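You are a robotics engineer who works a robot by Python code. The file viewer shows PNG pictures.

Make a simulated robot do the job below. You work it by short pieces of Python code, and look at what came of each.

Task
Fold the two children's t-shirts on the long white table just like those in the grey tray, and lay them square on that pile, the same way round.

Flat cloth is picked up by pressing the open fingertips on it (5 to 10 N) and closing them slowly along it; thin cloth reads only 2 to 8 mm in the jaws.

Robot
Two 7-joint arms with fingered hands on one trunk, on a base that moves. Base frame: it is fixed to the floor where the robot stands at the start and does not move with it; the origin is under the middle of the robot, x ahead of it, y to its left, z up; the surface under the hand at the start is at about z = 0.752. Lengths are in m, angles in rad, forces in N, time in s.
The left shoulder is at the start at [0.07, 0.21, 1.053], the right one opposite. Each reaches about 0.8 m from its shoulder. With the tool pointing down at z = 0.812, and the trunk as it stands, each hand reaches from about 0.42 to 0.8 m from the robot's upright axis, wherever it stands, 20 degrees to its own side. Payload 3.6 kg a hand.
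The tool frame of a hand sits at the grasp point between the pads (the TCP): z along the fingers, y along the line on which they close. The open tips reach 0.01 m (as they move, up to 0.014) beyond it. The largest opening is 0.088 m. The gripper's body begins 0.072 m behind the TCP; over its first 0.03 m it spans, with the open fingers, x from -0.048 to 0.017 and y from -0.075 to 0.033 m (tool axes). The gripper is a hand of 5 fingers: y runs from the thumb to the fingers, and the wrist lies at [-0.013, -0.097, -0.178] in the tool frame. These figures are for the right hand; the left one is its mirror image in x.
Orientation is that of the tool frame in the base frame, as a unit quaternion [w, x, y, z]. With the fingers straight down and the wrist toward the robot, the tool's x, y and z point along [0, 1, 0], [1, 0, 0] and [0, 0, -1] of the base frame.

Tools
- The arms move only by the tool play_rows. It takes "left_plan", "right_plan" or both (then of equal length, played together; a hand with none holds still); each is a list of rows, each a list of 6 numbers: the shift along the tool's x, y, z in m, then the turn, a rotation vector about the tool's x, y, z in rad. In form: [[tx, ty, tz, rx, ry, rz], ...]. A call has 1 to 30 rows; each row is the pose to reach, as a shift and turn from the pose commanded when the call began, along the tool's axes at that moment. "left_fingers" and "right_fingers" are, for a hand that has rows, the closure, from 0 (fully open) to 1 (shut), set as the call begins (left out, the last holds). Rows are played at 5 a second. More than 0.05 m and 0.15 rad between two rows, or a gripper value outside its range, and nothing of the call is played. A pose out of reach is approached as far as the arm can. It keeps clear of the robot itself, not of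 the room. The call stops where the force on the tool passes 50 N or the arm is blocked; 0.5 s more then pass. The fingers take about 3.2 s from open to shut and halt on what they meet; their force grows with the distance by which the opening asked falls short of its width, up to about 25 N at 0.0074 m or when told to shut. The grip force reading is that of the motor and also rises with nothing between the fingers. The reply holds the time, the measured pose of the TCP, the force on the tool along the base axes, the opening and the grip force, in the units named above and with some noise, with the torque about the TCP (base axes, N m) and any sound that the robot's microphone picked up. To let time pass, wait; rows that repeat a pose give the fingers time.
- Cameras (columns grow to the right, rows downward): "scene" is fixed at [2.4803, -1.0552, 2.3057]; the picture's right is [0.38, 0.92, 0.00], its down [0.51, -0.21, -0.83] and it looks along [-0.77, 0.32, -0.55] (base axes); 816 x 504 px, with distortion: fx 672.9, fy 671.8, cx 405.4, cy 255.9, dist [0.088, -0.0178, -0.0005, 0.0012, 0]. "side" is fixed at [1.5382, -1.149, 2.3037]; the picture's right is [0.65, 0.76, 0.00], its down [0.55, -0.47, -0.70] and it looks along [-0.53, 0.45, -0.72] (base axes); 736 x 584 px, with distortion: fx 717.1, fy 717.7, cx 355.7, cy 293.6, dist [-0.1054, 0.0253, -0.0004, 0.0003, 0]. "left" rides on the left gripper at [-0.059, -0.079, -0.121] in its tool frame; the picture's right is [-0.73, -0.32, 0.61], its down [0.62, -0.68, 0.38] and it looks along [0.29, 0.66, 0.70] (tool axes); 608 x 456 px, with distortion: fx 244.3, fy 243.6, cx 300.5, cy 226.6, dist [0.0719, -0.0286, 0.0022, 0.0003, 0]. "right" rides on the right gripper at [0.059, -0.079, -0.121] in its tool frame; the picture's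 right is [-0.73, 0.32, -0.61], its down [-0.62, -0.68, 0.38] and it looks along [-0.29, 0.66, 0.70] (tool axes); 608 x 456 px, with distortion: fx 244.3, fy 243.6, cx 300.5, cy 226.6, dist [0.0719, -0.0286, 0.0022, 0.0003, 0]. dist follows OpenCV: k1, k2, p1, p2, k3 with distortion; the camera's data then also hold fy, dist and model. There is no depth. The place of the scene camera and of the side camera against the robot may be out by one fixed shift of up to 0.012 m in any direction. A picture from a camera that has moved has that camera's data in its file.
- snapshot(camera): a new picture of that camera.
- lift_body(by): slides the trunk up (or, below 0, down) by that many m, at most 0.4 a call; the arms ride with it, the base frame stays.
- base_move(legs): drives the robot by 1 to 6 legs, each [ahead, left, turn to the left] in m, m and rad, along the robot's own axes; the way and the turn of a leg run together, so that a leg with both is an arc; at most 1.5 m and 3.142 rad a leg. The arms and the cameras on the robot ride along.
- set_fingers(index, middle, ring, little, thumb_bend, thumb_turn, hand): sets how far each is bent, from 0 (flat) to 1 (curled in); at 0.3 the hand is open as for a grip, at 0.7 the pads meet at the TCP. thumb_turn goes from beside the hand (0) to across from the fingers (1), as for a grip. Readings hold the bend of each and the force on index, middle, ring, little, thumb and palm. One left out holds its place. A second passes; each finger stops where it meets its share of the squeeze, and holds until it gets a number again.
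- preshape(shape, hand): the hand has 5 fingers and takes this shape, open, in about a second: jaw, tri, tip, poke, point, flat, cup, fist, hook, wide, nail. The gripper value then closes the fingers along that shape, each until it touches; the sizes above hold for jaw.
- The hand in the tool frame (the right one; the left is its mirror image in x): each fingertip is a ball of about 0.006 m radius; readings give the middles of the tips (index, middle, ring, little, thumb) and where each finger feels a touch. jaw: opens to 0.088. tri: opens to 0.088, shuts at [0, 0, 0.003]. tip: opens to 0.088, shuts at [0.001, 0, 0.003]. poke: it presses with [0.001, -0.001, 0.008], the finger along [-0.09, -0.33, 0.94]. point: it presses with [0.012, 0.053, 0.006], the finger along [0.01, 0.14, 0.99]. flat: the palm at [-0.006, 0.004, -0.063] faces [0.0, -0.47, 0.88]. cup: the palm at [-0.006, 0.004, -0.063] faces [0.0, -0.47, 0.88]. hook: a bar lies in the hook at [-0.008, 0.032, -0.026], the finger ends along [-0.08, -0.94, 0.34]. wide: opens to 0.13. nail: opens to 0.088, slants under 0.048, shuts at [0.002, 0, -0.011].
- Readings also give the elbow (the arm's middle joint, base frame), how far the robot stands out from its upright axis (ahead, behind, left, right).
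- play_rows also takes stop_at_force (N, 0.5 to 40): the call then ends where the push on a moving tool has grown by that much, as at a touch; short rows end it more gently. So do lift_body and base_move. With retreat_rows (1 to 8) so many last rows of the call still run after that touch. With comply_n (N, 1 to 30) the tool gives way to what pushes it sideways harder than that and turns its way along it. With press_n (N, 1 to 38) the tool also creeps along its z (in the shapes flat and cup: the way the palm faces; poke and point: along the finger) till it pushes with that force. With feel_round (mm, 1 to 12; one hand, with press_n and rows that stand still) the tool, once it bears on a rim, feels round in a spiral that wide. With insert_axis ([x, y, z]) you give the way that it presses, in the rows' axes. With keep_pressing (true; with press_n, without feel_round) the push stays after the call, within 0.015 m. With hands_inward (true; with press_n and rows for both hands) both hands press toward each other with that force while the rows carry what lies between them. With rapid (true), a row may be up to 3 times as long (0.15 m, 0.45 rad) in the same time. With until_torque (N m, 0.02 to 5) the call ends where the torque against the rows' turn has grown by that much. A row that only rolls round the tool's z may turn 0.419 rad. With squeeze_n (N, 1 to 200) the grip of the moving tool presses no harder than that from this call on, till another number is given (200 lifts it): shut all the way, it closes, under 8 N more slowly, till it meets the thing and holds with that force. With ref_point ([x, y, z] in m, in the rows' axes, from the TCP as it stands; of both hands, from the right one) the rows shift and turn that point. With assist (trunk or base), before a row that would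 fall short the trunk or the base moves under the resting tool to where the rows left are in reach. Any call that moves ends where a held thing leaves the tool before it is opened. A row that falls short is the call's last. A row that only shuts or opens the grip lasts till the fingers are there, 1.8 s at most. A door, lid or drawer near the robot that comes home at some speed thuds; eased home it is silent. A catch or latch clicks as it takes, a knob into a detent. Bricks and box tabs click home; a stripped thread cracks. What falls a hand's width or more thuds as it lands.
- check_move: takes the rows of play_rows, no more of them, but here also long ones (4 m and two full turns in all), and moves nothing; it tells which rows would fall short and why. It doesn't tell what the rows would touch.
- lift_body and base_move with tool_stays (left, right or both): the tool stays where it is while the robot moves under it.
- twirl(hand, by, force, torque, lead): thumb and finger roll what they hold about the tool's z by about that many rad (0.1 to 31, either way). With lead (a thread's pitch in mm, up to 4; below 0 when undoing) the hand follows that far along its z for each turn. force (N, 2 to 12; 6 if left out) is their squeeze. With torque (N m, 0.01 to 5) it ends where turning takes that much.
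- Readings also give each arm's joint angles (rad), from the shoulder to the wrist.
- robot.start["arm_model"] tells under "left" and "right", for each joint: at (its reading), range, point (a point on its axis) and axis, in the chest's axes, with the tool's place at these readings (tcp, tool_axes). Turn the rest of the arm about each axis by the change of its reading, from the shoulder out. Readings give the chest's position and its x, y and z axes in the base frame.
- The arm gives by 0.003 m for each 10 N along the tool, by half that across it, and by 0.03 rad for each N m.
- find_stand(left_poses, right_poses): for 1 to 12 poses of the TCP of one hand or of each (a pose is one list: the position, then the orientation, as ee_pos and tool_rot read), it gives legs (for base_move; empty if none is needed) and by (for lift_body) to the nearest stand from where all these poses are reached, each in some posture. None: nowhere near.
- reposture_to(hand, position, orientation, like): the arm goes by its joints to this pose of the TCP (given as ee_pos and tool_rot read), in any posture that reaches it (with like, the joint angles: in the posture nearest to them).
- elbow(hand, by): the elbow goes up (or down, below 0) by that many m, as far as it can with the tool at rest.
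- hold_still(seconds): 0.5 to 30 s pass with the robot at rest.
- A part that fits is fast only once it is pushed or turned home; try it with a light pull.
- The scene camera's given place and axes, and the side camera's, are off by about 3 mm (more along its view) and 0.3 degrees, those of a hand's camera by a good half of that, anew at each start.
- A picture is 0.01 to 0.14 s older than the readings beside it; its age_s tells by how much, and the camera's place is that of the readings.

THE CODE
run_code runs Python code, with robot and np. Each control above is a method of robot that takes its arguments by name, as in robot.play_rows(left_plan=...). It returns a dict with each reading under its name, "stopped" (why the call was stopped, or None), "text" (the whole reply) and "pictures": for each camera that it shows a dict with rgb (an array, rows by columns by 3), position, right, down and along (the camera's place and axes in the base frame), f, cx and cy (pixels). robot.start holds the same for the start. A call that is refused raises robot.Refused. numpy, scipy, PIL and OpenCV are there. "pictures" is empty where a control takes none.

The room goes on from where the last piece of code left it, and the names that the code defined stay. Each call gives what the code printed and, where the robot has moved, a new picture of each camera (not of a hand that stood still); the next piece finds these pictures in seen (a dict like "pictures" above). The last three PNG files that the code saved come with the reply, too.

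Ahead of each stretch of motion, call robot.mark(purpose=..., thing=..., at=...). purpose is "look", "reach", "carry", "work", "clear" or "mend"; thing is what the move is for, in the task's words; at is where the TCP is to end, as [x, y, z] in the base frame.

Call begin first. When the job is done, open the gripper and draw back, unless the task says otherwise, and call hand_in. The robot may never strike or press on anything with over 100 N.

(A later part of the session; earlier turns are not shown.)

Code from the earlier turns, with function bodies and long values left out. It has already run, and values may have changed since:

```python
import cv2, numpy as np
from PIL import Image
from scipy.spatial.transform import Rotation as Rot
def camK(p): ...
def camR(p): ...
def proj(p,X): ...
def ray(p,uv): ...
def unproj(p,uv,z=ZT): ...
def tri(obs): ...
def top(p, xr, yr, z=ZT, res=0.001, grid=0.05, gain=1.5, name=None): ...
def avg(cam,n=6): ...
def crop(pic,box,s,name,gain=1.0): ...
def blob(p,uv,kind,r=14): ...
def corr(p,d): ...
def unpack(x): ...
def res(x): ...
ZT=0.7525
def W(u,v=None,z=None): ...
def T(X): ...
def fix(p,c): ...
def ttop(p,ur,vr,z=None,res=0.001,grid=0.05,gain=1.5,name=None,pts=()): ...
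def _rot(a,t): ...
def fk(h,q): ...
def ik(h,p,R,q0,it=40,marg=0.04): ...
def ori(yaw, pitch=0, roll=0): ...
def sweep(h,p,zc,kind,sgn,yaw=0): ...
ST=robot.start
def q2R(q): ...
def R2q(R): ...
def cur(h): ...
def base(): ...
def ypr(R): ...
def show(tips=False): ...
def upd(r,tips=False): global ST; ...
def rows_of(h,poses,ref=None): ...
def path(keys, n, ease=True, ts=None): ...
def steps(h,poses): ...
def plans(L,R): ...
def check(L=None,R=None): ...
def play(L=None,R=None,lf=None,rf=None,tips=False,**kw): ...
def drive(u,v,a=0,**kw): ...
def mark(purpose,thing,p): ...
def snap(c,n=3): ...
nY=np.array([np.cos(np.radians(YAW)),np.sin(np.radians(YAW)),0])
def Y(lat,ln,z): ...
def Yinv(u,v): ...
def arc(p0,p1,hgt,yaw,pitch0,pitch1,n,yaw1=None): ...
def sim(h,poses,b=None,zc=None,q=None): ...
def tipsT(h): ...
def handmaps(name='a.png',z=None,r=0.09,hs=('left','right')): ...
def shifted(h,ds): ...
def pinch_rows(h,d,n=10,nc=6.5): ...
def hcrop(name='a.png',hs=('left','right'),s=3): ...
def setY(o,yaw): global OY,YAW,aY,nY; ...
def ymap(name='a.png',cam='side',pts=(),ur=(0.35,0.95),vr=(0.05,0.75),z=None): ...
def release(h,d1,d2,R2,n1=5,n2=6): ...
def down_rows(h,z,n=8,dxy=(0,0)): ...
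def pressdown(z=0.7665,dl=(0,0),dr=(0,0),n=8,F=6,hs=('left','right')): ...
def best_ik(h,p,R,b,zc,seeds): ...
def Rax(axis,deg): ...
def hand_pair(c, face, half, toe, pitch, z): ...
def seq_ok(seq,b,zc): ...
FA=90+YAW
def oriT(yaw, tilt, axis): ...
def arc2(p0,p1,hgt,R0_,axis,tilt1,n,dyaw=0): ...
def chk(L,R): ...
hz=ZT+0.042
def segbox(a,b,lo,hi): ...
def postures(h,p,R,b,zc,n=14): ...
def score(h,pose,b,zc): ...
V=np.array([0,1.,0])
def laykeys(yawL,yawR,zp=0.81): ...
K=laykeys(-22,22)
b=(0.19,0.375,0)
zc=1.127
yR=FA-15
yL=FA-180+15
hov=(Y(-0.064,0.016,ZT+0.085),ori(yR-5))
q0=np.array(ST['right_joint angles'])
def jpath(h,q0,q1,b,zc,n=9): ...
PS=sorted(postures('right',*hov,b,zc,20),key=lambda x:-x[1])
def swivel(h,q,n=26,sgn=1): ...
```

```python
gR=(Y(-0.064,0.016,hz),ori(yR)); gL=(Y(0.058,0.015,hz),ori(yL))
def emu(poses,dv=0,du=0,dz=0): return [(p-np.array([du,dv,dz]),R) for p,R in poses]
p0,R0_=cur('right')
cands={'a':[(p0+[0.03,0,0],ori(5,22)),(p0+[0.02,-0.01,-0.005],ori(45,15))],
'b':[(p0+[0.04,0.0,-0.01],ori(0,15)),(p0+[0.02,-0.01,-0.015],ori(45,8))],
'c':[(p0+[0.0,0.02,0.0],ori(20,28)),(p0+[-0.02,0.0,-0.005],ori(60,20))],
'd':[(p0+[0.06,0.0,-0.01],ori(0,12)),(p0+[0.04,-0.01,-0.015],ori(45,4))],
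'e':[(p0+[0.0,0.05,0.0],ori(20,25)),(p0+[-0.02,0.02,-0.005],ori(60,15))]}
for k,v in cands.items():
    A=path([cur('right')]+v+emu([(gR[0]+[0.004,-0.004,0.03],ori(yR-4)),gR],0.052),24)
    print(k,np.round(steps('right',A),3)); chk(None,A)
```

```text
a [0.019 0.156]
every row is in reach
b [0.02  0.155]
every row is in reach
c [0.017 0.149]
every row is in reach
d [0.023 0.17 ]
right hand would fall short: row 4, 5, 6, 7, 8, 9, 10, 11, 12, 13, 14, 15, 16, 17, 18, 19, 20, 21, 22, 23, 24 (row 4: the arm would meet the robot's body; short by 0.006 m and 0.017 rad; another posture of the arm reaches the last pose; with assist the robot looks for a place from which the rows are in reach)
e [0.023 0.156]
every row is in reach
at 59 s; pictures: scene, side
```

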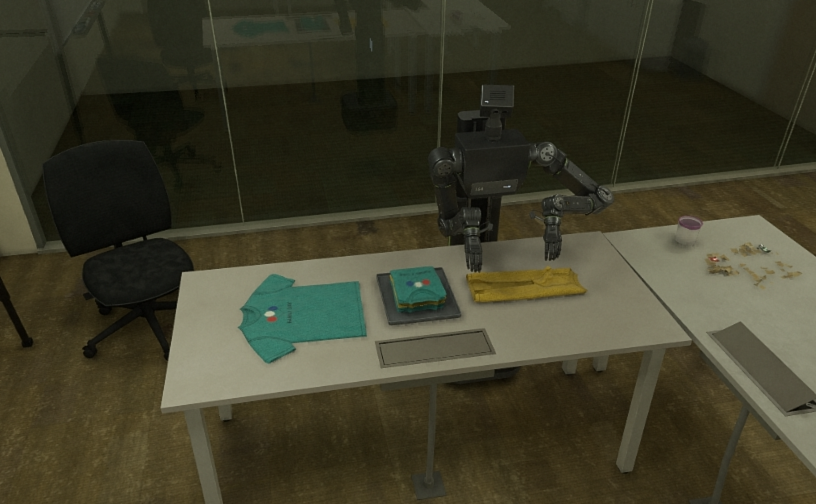

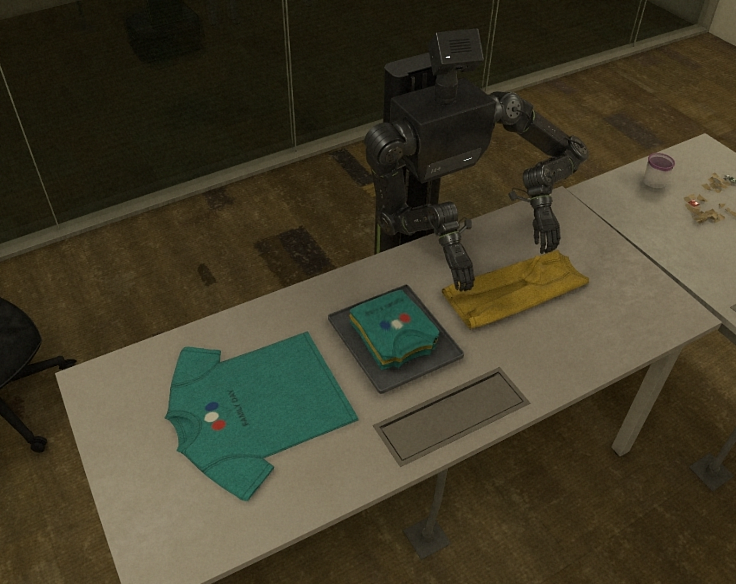

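```python
mark('reach','yellow t-shirt',gR[0])
drive(0.19,0.375,0)
p0,R0_=cur('right')
AR=path([cur('right'),(p0+[0.005,0.008,0.008],ori(18,27)),(np.array([0.58,0.19,0.855]),ori(55,16))],14,ease=True)
AL=path([cur('left'),(np.array([0.66,0.42,0.865]),ori(-45,6)),(np.array([0.69,0.27,0.85]),ori(-70,2))],14)
print(steps('left',AL),steps('right',AR))
Q,E=sim('right',AR); print([round(ST['chest position'][2]+fk('right',q)[2][3][2],3) for q in Q])
AL2=path([AL[-1],(gL[0]+[0.002,0.02,0.025],gL[1]),gL],7); AR2=path([AR[-1],(gR[0]+[0.004,0.005,0.03],ori(yR-5,5)),gR],7)
if chk(AL+AL2,AR+AR2) and steps('right',AR)[1]<0.15:
    play(AL,AR); print(T(ST['left_elbow']),T(ST['right_elbow']))
```

```text
t 60.2 stopped None base [0.191 0.374 0.002] chest z 1.1272
  left [0.6111 0.5048 0.8645] [-18.9  11.    0.9] F [0.3, -0.2, -0.5] open 0.0405 grip 0.0 [0.0, 0.0, 0.1, 0.0, 0.0, 0.0] q [0.429, 0.902, -0.794, 2.463, 0.351, -1.325, 0.848]
  right [0.618  0.2238 0.85  ] [-7.9 14.7  0.7] F [-0.5, -0.6, 0.4] open 0.0407 grip 0.0 [0.1, 0.0, 0.0, 0.1, 0.1, 0.0] q [-0.154, -0.157, -0.215, 2.436, -0.365, -1.401, 0.126]
(np.float64(0.03021826154892373), 0.11876818556692599) (np.float64(0.011298692953316123), 0.13888263313359447)
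[np.float64(0.826), np.float64(0.824), np.float64(0.823), np.float64(0.821), np.float64(0.821), np.float64(0.824), np.float64(0.829), np.float64(0.838), np.float64(0.848), np.float64(0.857), np.float64(0.865), np.float64(0.87), np.float64(0.873), np.float64(0.876)]
every row is in reach
t 64.3 stopped None base [0.191 0.374 0.002] chest z 1.1271
  left [0.6901 0.2696 0.8495] [-69.9   2.1   0.1] F [-0.2, -0.3, -0.1] open 0.0405 grip 0.1 [0.0, 0.0, 0.0, 0.0, 0.0, 0.1] q [0.984, 0.215, -1.124, 1.56, 1.03, -1.138, -0.087]
  right [0.5794 0.1896 0.8546] [54.8 16.2  0.1] F [-0.5, -0.4, 1.2] open 0.0407 grip 0.0 [0.1, 0.0, 0.0, 0.1, 0.0, 0.0] q [-0.143, 0.929, -0.061, 2.318, 1.264, -0.958, -0.391]
["left joints allow a turn about the tool's z of: [1.222, -2.094]", "right joints allow a turn about the tool's z of: [0.698, -3.84]"]
[0.52215939 0.62227933 0.969     ] [ 0.26003313 -0.08232114  0.94      ]
at 64 s; pictures: scene, right, left, side
```

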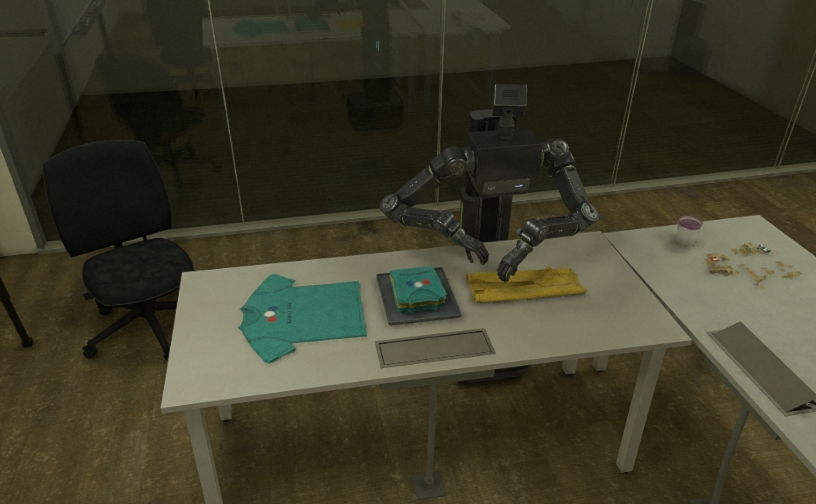

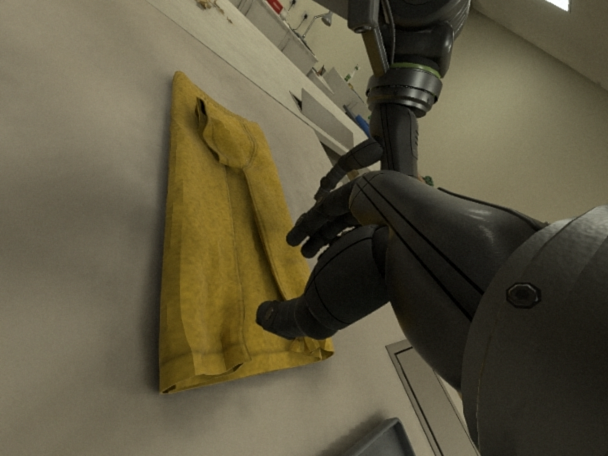

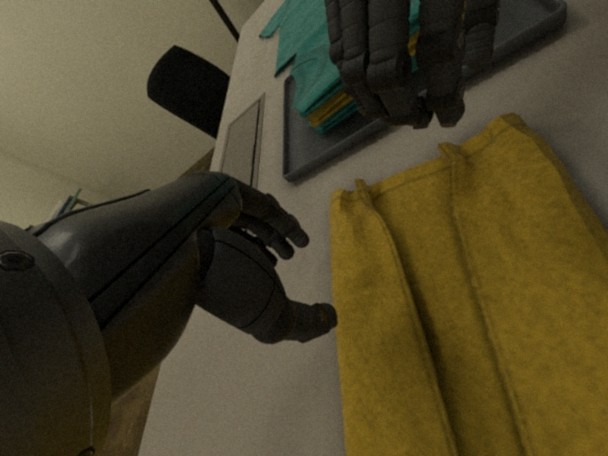

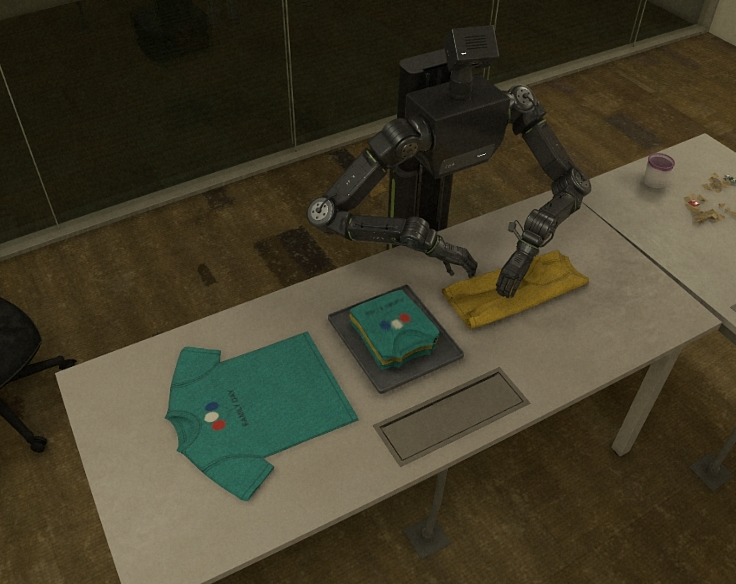

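```python
l=avg('left',2); r_=avg('right',2)
Image.fromarray(np.hstack([ttop(p,(0.5,0.76),(0.08,0.3),res=0.0003,grid=0.02,z=ZT+0.005,gain=1.8,pts=[gL[0][:2],gR[0][:2]]) for p in(l,r_)])).save('a.png')
AL2=path([cur('left'),(gL[0]+[0.002,0.02,0.025],gL[1]),gL],7); AR2=path([cur('right'),(gR[0]+[0.004,0.005,0.03],ori(yR-5,5)),gR],7)
HL=arc2(Y(0.058,0.035,ZT+0.012),Y(0.058,0.39,ZT+0.04),0.15,gL[1],nY,-30,20)
HR=arc2(Y(-0.064,0.036,ZT+0.012),Y(-0.064,0.39,ZT+0.04),0.15,gR[1],nY,-25,20)
chk(AL2+[(Y(0.058,0.015,ZT+0.008),gL[1])]+HL,AR2+[(Y(-0.064,0.016,ZT+0.008),gR[1])]+HR)
```

```text
every row is in reach
at 64 s; pictures: scene, side, a.png
```

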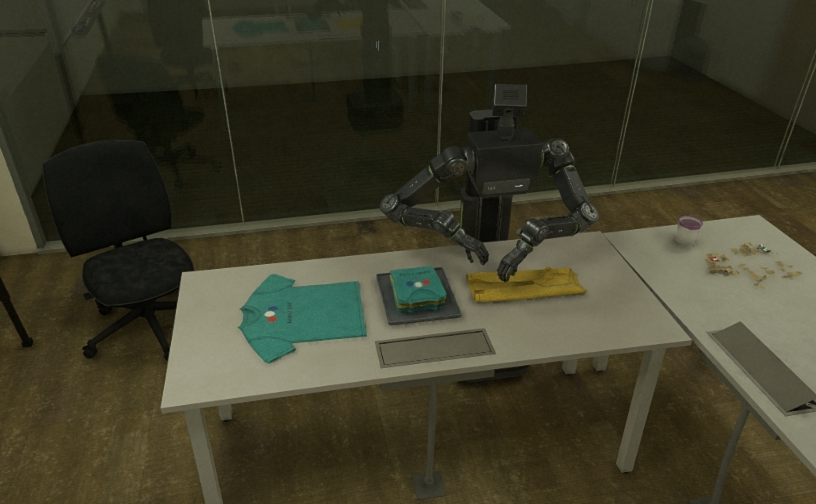

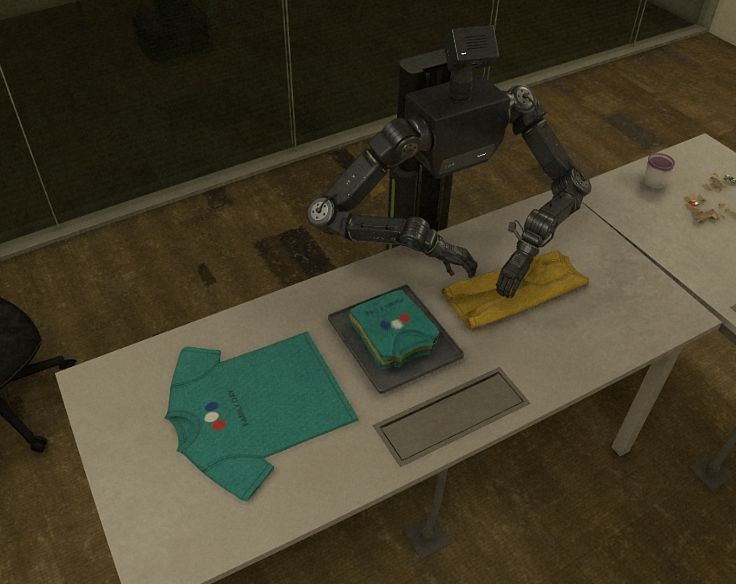

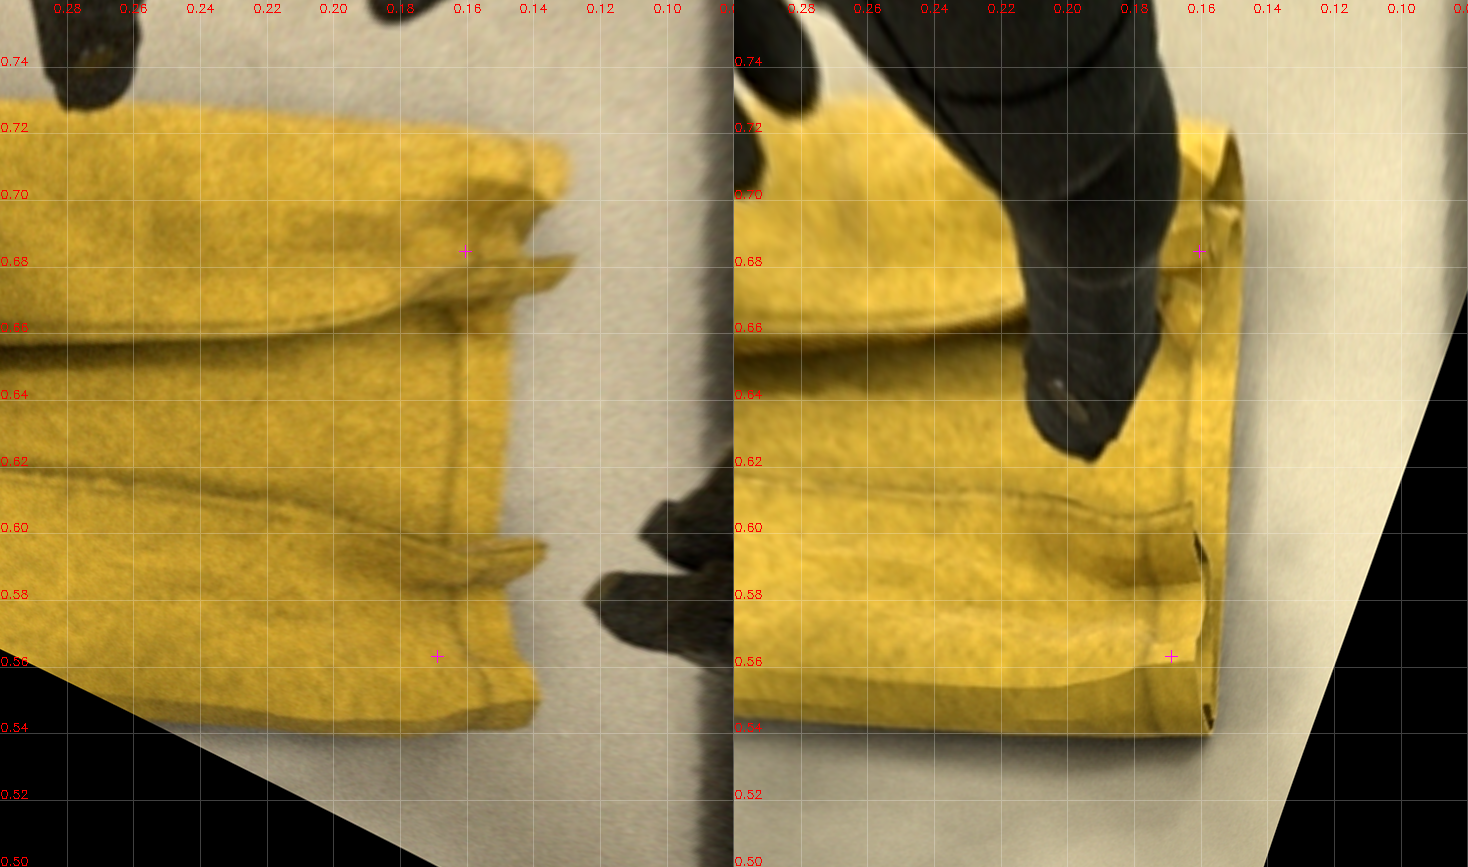

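```python
gL=(np.array([0.688,0.1595,ZT+0.026]),ori(yL)); gR=(np.array([0.562,0.170,ZT+0.026]),ori(yR))
AL2=path([cur('left'),(gL[0]+[0.001,0.012,0.035],gL[1]),gL],9); AR2=path([cur('right'),(gR[0]+[0.002,0.002,0.035],ori(yR-3,3)),gR],9)
mark('reach','yellow t-shirt',gL[0]-[0,0,0.016])
if chk(AL2,AR2):
    play(AL2,AR2); pressdown(z=0.768,F=7); hcrop('a.png')
```

```text
every row is in reach
t 66.6 stopped None base [0.191 0.374 0.002] chest z 1.1269
  left [0.6879 0.1596 0.7785] [-78.5  -0.1  -0.2] F [-0.2, -0.4, 0.3] open 0.0405 grip 0.0 [0.1, 0.0, 0.0, 0.0, 0.1, 0.1] q [1.126, -0.15, -1.459, 0.974, 1.304, -0.845, -0.325]
  right [0.5625 0.1702 0.7784] [71.7 -0.2 -0.1] F [-0.3, -0.4, 0.4] open 0.0407 grip 0.2 [0.1, 0.0, 0.1, 0.0, 0.0, 0.0] q [0.051, 0.944, -0.346, 2.133, 1.281, -1.166, -0.665]
["left joints allow a turn about the tool's z of: [0.349, -1.047]", "right joints allow a turn about the tool's z of: [1.222, -1.745]"]
t 68.4 stopped None base [0.191 0.374 0.002] chest z 1.127
  left [0.6879 0.1589 0.7637] [-78.5  -0.3  -0.1] F [0.7, -0.2, 8.0] open 0.0409 grip 0.1 [0.0, 0.0, 0.0, 0.0, 0.0, 0.0] q [1.1, -0.176, -1.459, 0.911, 1.307, -0.827, -0.372]
  right [0.5624 0.1708 0.7647] [71.7  0.3 -0.2] F [0.4, -0.8, 7.5] open 0.0403 grip 0.1 [0.0, 0.0, 0.0, 0.0, 0.0, 0.0] q [0.035, 0.929, -0.36, 2.1, 1.269, -1.136, -0.702]
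["left joints allow a turn about the tool's z of: [0.349, -1.047]", "right joints allow a turn about the tool's z of: [1.222, -1.745]"]
at 68 s; pictures: scene, right, left, side, a.png
```

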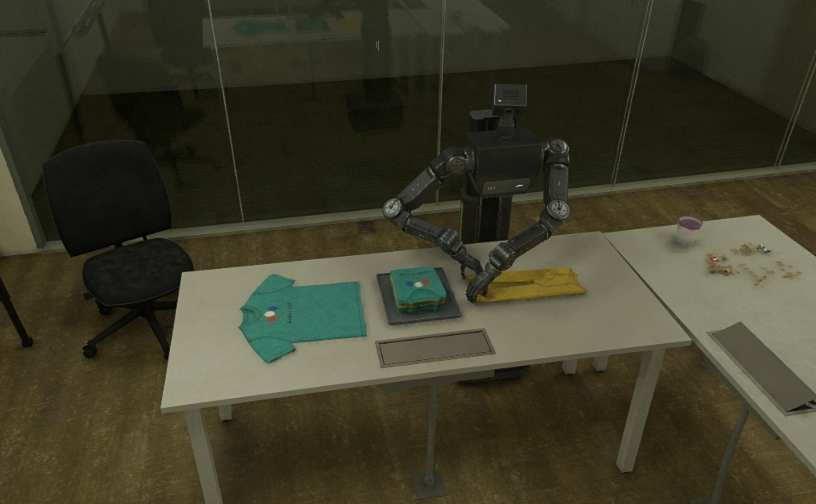

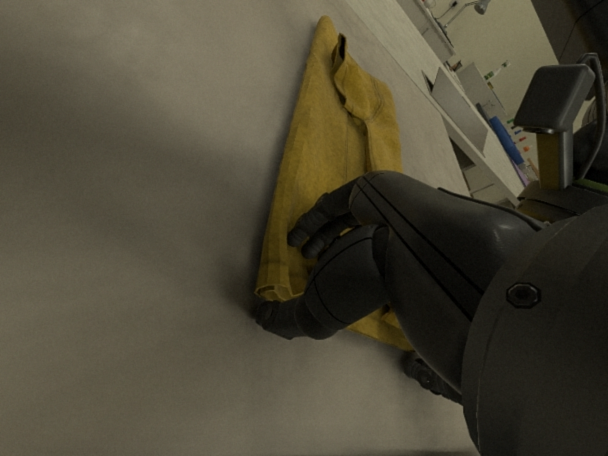

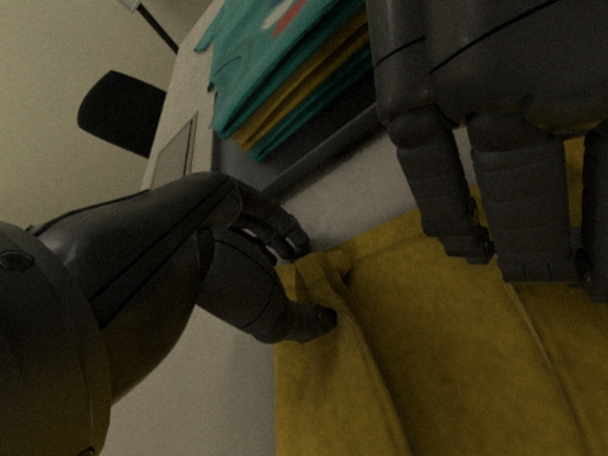

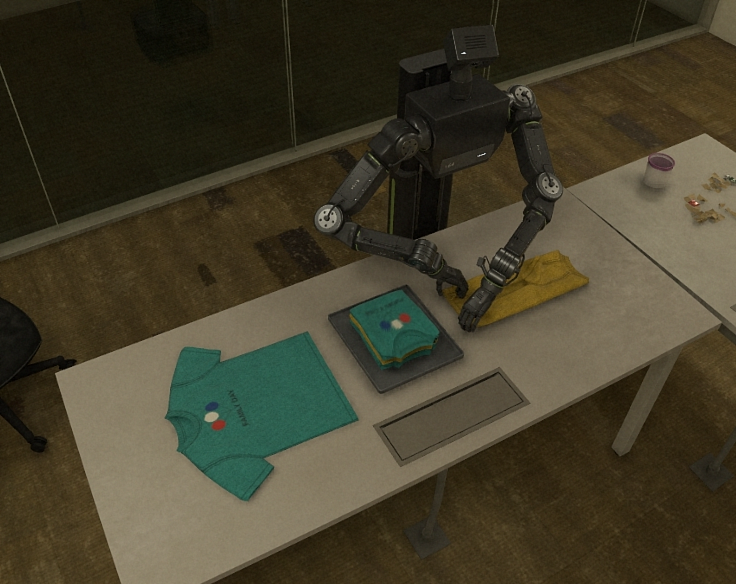

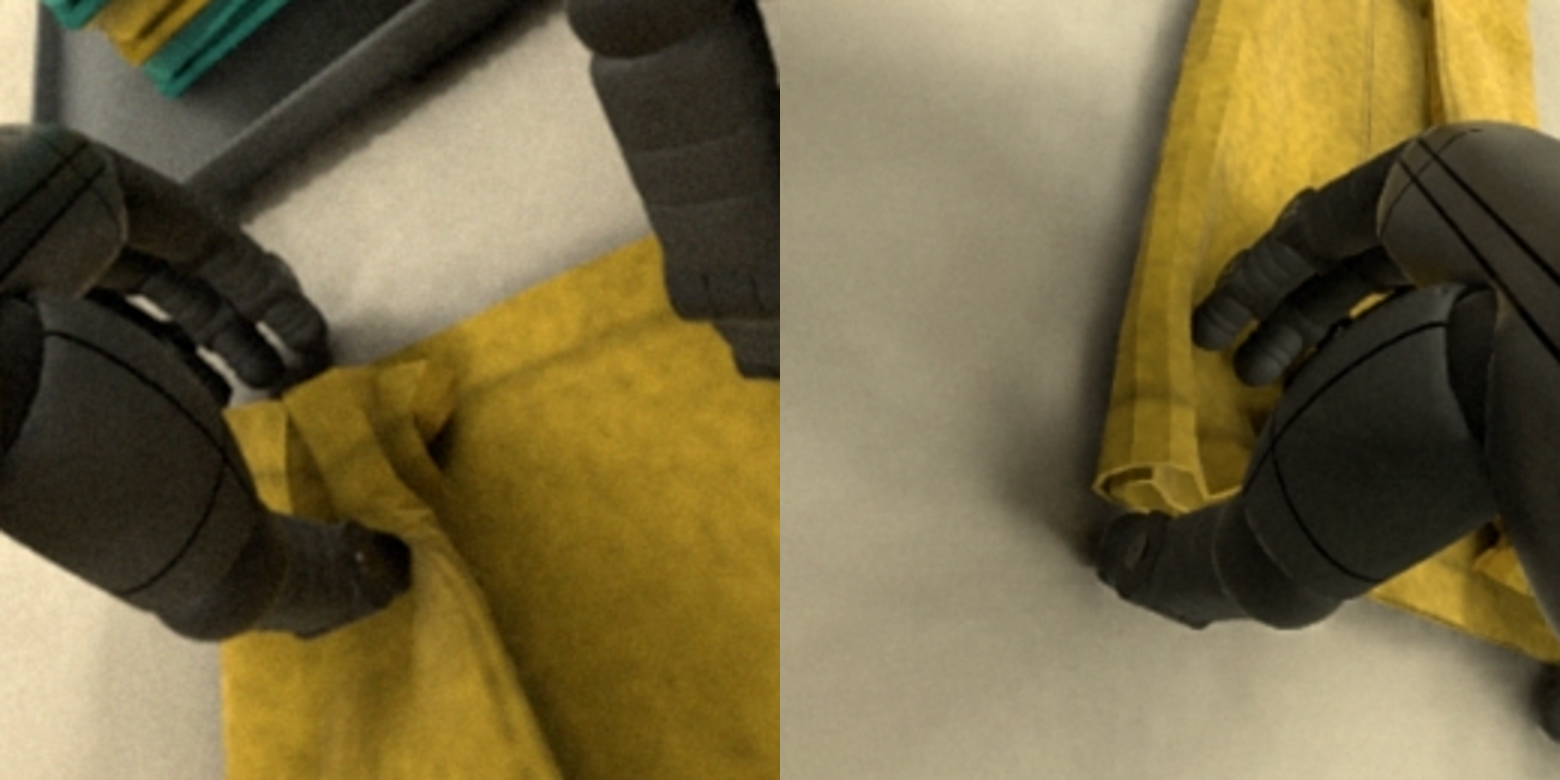

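```python
def pinch_rows(h,d,n=9,nc=6.5,dp=0):
    p,R=cur(h); y=R[:,1].copy(); y[2]=0; y/=np.linalg.norm(y)
    return [(p+y*d*min(1,(i+1)/nc),R@Rot.from_euler('x',-dp*min(1,(i+1)/1.5),degrees=True).as_matrix()) for i in range(n)]
mark('work','yellow t-shirt',[0.684,0.179,0.764])
play(pinch_rows('left',-0.020),pinch_rows('right',0.022,dp=3),1.0,1.0,press_n=7); hcrop('a.png')
print(Yinv(*cur('left')[0][:2]),Yinv(*cur('right')[0][:2]))
```

```text
t 70.9 stopped None base [0.191 0.374 0.002] chest z 1.1269
  left [0.6837 0.1785 0.7643] [-78.5  -0.1  -0.1] F [-0.3, 0.1, 6.7] open 0.0 grip 25.1 [0.0, 0.0, 0.1, 0.0, 0.0, 0.1] q [1.093, -0.087, -1.463, 1.042, 1.278, -0.833, -0.319]
  right [0.5693 0.1911 0.7648] [71.7  3.1 -0.1] F [-0.3, -1.0, 6.3] open 0.0 grip 25.2 [0.0, 0.0, 0.0, 0.0, 0.0, 0.0] q [0.063, 0.878, -0.386, 2.086, 1.26, -1.122, -0.7]
["left joints allow a turn about the tool's z of: [0.524, -0.873]", "right joints allow a turn about the tool's z of: [1.222, -1.745]"]
[0.0558 0.0328] [-0.0591  0.0386]
at 71 s; pictures: scene, right, left, side, a.png
```

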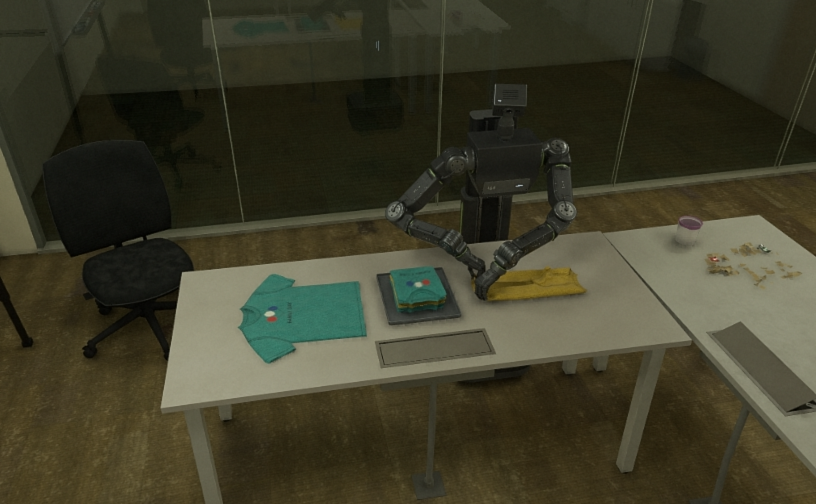

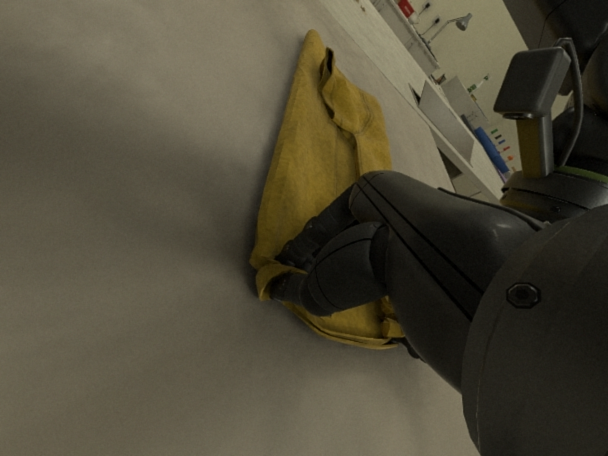

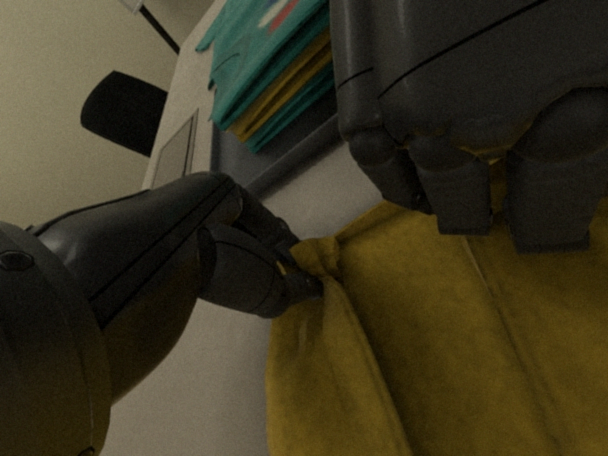

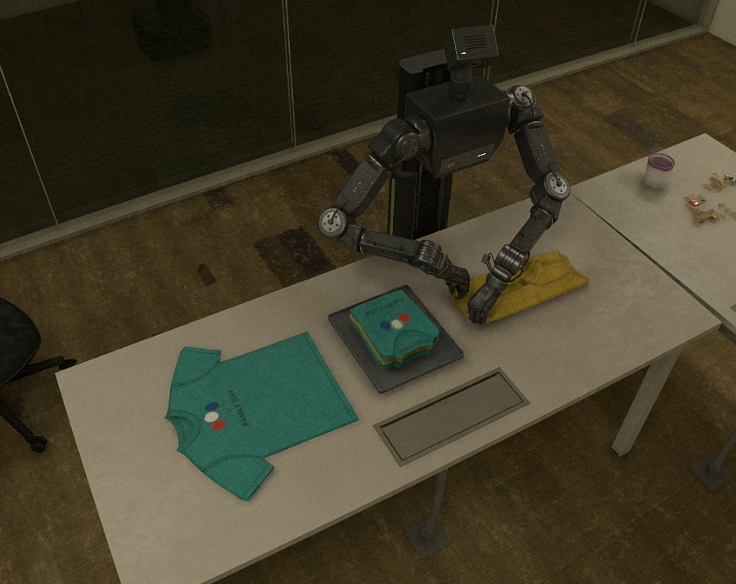

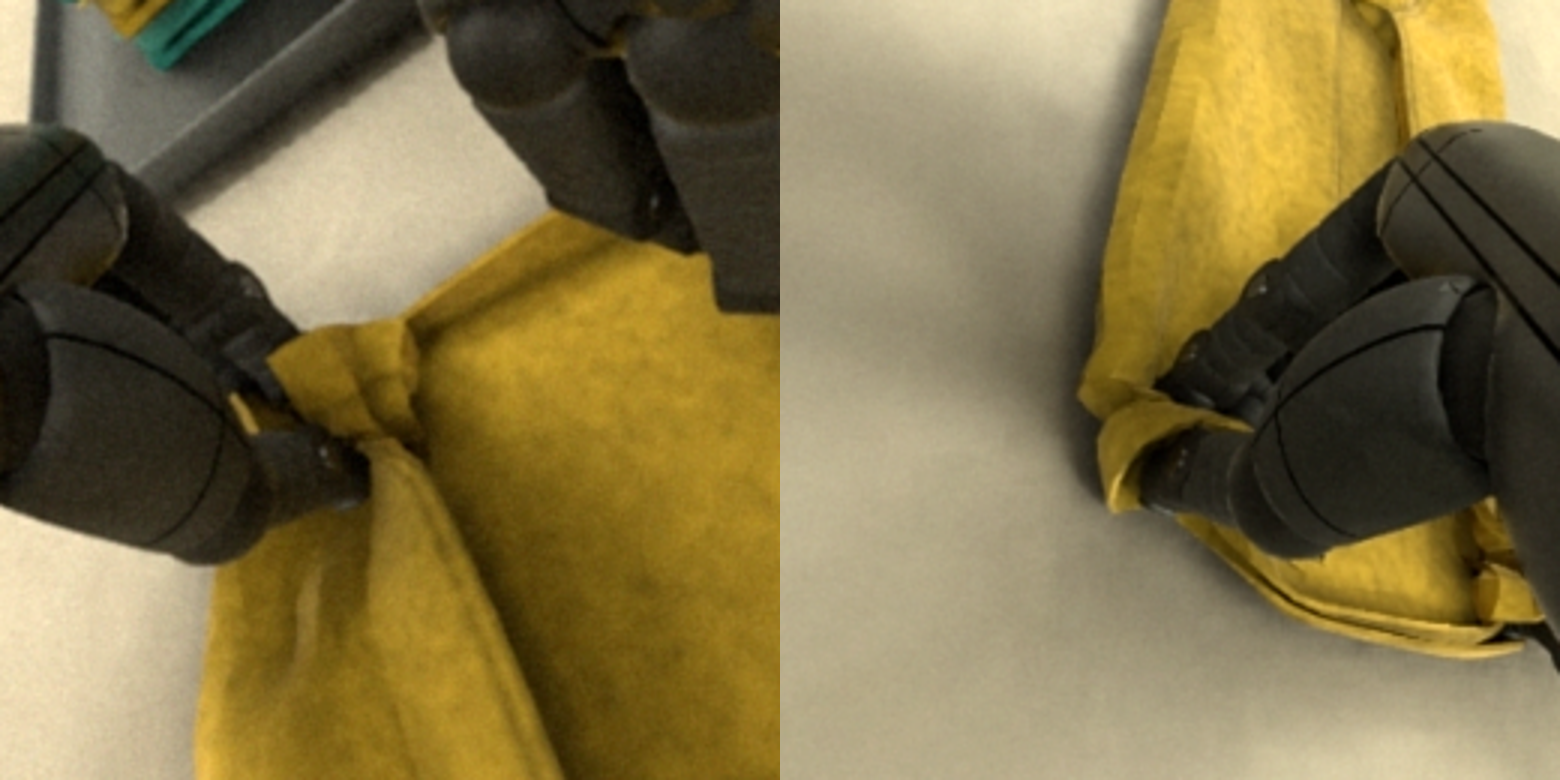

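```python
HL=arc2(cur('left')[0],Y(0.051,0.382,ZT+0.045),0.152,cur('left')[1],nY,-30,22)
HR=arc2(cur('right')[0],Y(-0.065,0.382,ZT+0.045),0.152,cur('right')[1],nY,-28,22)
print(steps('left',HL),steps('right',HR))
if chk(HL,HR):
    mark('work','yellow t-shirt',HL[-1][0])
    play(HL[:10],HR[:10])
    crop(robot.snapshot(camera='side')['pictures']['side'],(410,190,620,345),6,'b.png',1.8)
```

```text
(np.float64(0.03296148279383078), 0.06636790847953651) (np.float64(0.032478066048557075), 0.061943381247567326)
every row is in reach
t 73.6 stopped None base [0.191 0.374 0.002] chest z 1.1268
  left [0.6899 0.3216 0.9239] [-78.3   8.2  -2.3] F [-0.5, -0.2, -0.1] open 0.0 grip 24.9 [0.1, 0.0, 0.1, 0.0, 0.0, 0.0] q [1.255, 0.468, -1.278, 1.672, 1.529, -0.977, -0.265]
  right [0.5753 0.3318 0.9242] [71.6 -5.  -2.1] F [0.1, -0.4, -0.5] open 0.0 grip 24.7 [0.0, 0.0, 0.0, 0.0, 0.1, 0.0] q [1.077, 0.7, -1.093, 2.264, 1.234, -1.367, 0.159]
["left joints allow a turn about the tool's z of: [1.047, -1.047]", "right joints allow a turn about the tool's z of: [2.793, -1.745]"]
at 74 s; pictures: scene, right, left, side, b.png
```

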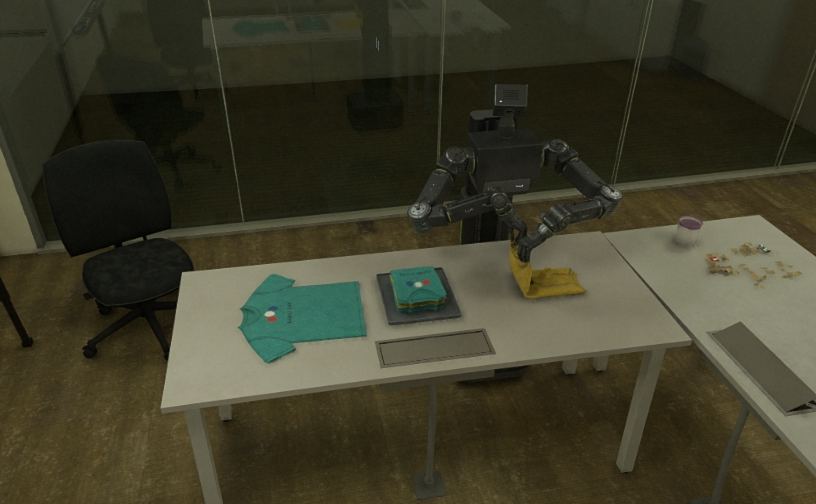

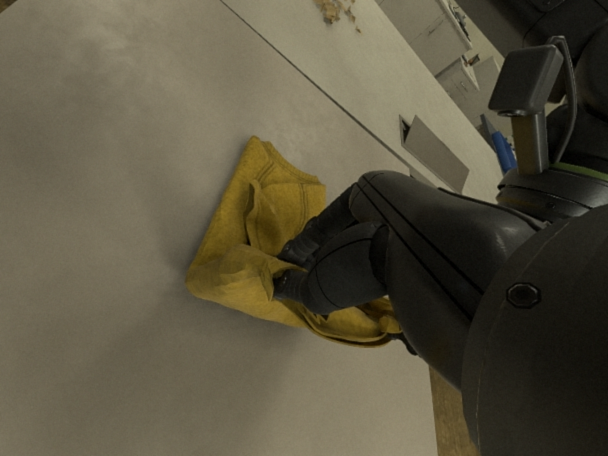

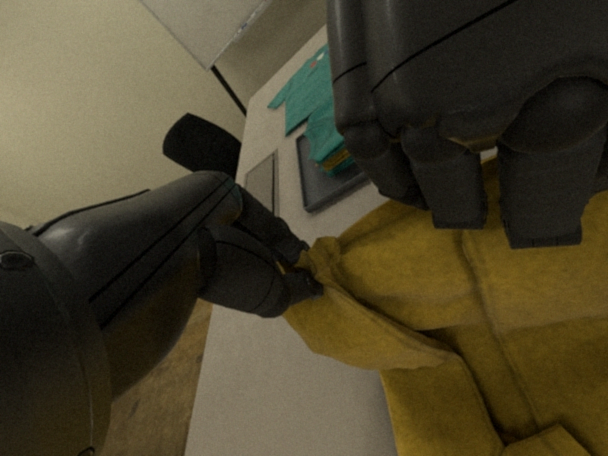

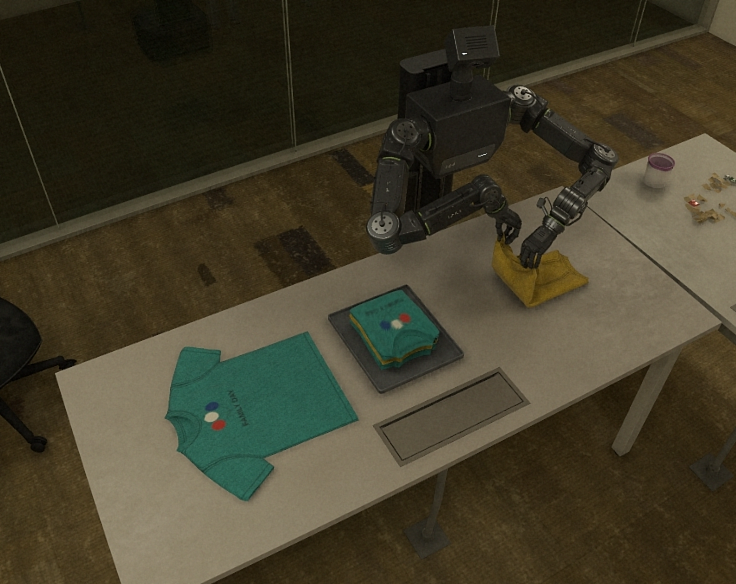

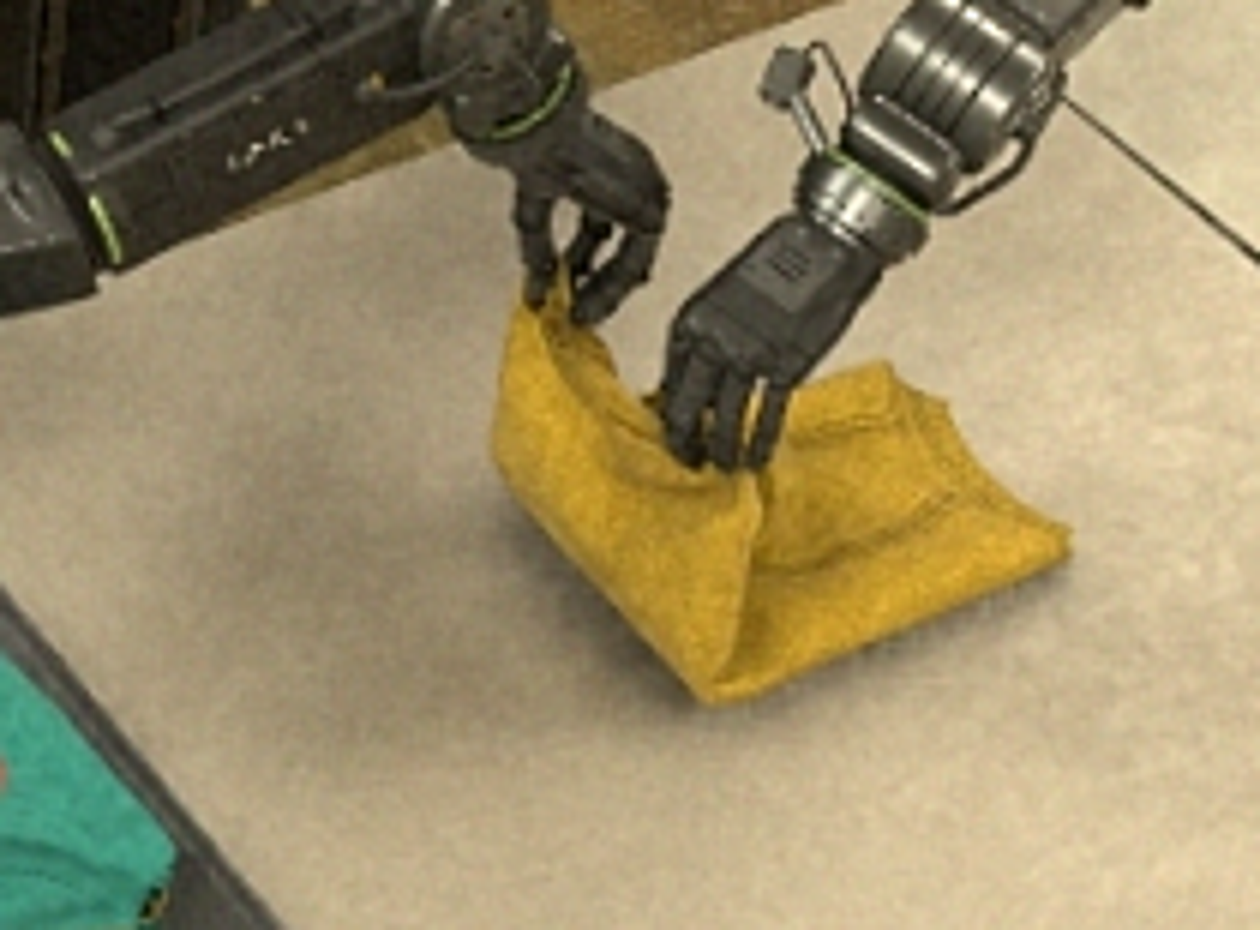

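```python
n=12
HL2=[(p+nY*0.006*min(1,(i+1)/5),R) for i,(p,R) in enumerate(HL[10:])]
HR2=[(p-nY*0.004*min(1,(i+1)/5),R) for i,(p,R) in enumerate(HR[10:])]
if chk(HL2,HR2):
    play(HL2,HR2)
    S=snap('side',1); C=snap('scene',1)
    crop(S,(470,200,640,335),7,'b.png',1.8)
    Image.fromarray(np.hstack([ttop(p,(0.5,0.8),(0.3,0.68),res=0.0005,z=ZT+0.012,gain=1.4) for p in(S,C)])).save('a.png')
```

```text
every row is in reach
t 77.9 stopped None base [0.191 0.374 0.002] chest z 1.1269
  left [0.7069 0.5267 0.7968] [-76.4  28.6  -8.5] F [-1.7, 1.3, 0.4] open 0.0 grip 24.8 [0.1, 0.0, 0.0, 0.0, 0.0, 0.0] q [0.717, 0.785, -0.911, 1.326, 2.197, -1.059, -1.363]
  right [0.5801 0.5344 0.7974] [ 70.4 -23.6  -7.6] F [0.1, -0.1, -0.5] open 0.0 grip 25.1 [0.1, 0.0, 0.0, 0.0, 0.1, 0.0] q [1.316, -0.136, -1.719, 1.459, 1.127, -1.26, 0.375]
["left joints allow a turn about the tool's z of: [0.524, -0.698]", "right joints allow a turn about the tool's z of: [0.873, -1.047]"]
at 79 s; pictures: scene, right, left, side, b.png, a.png
```

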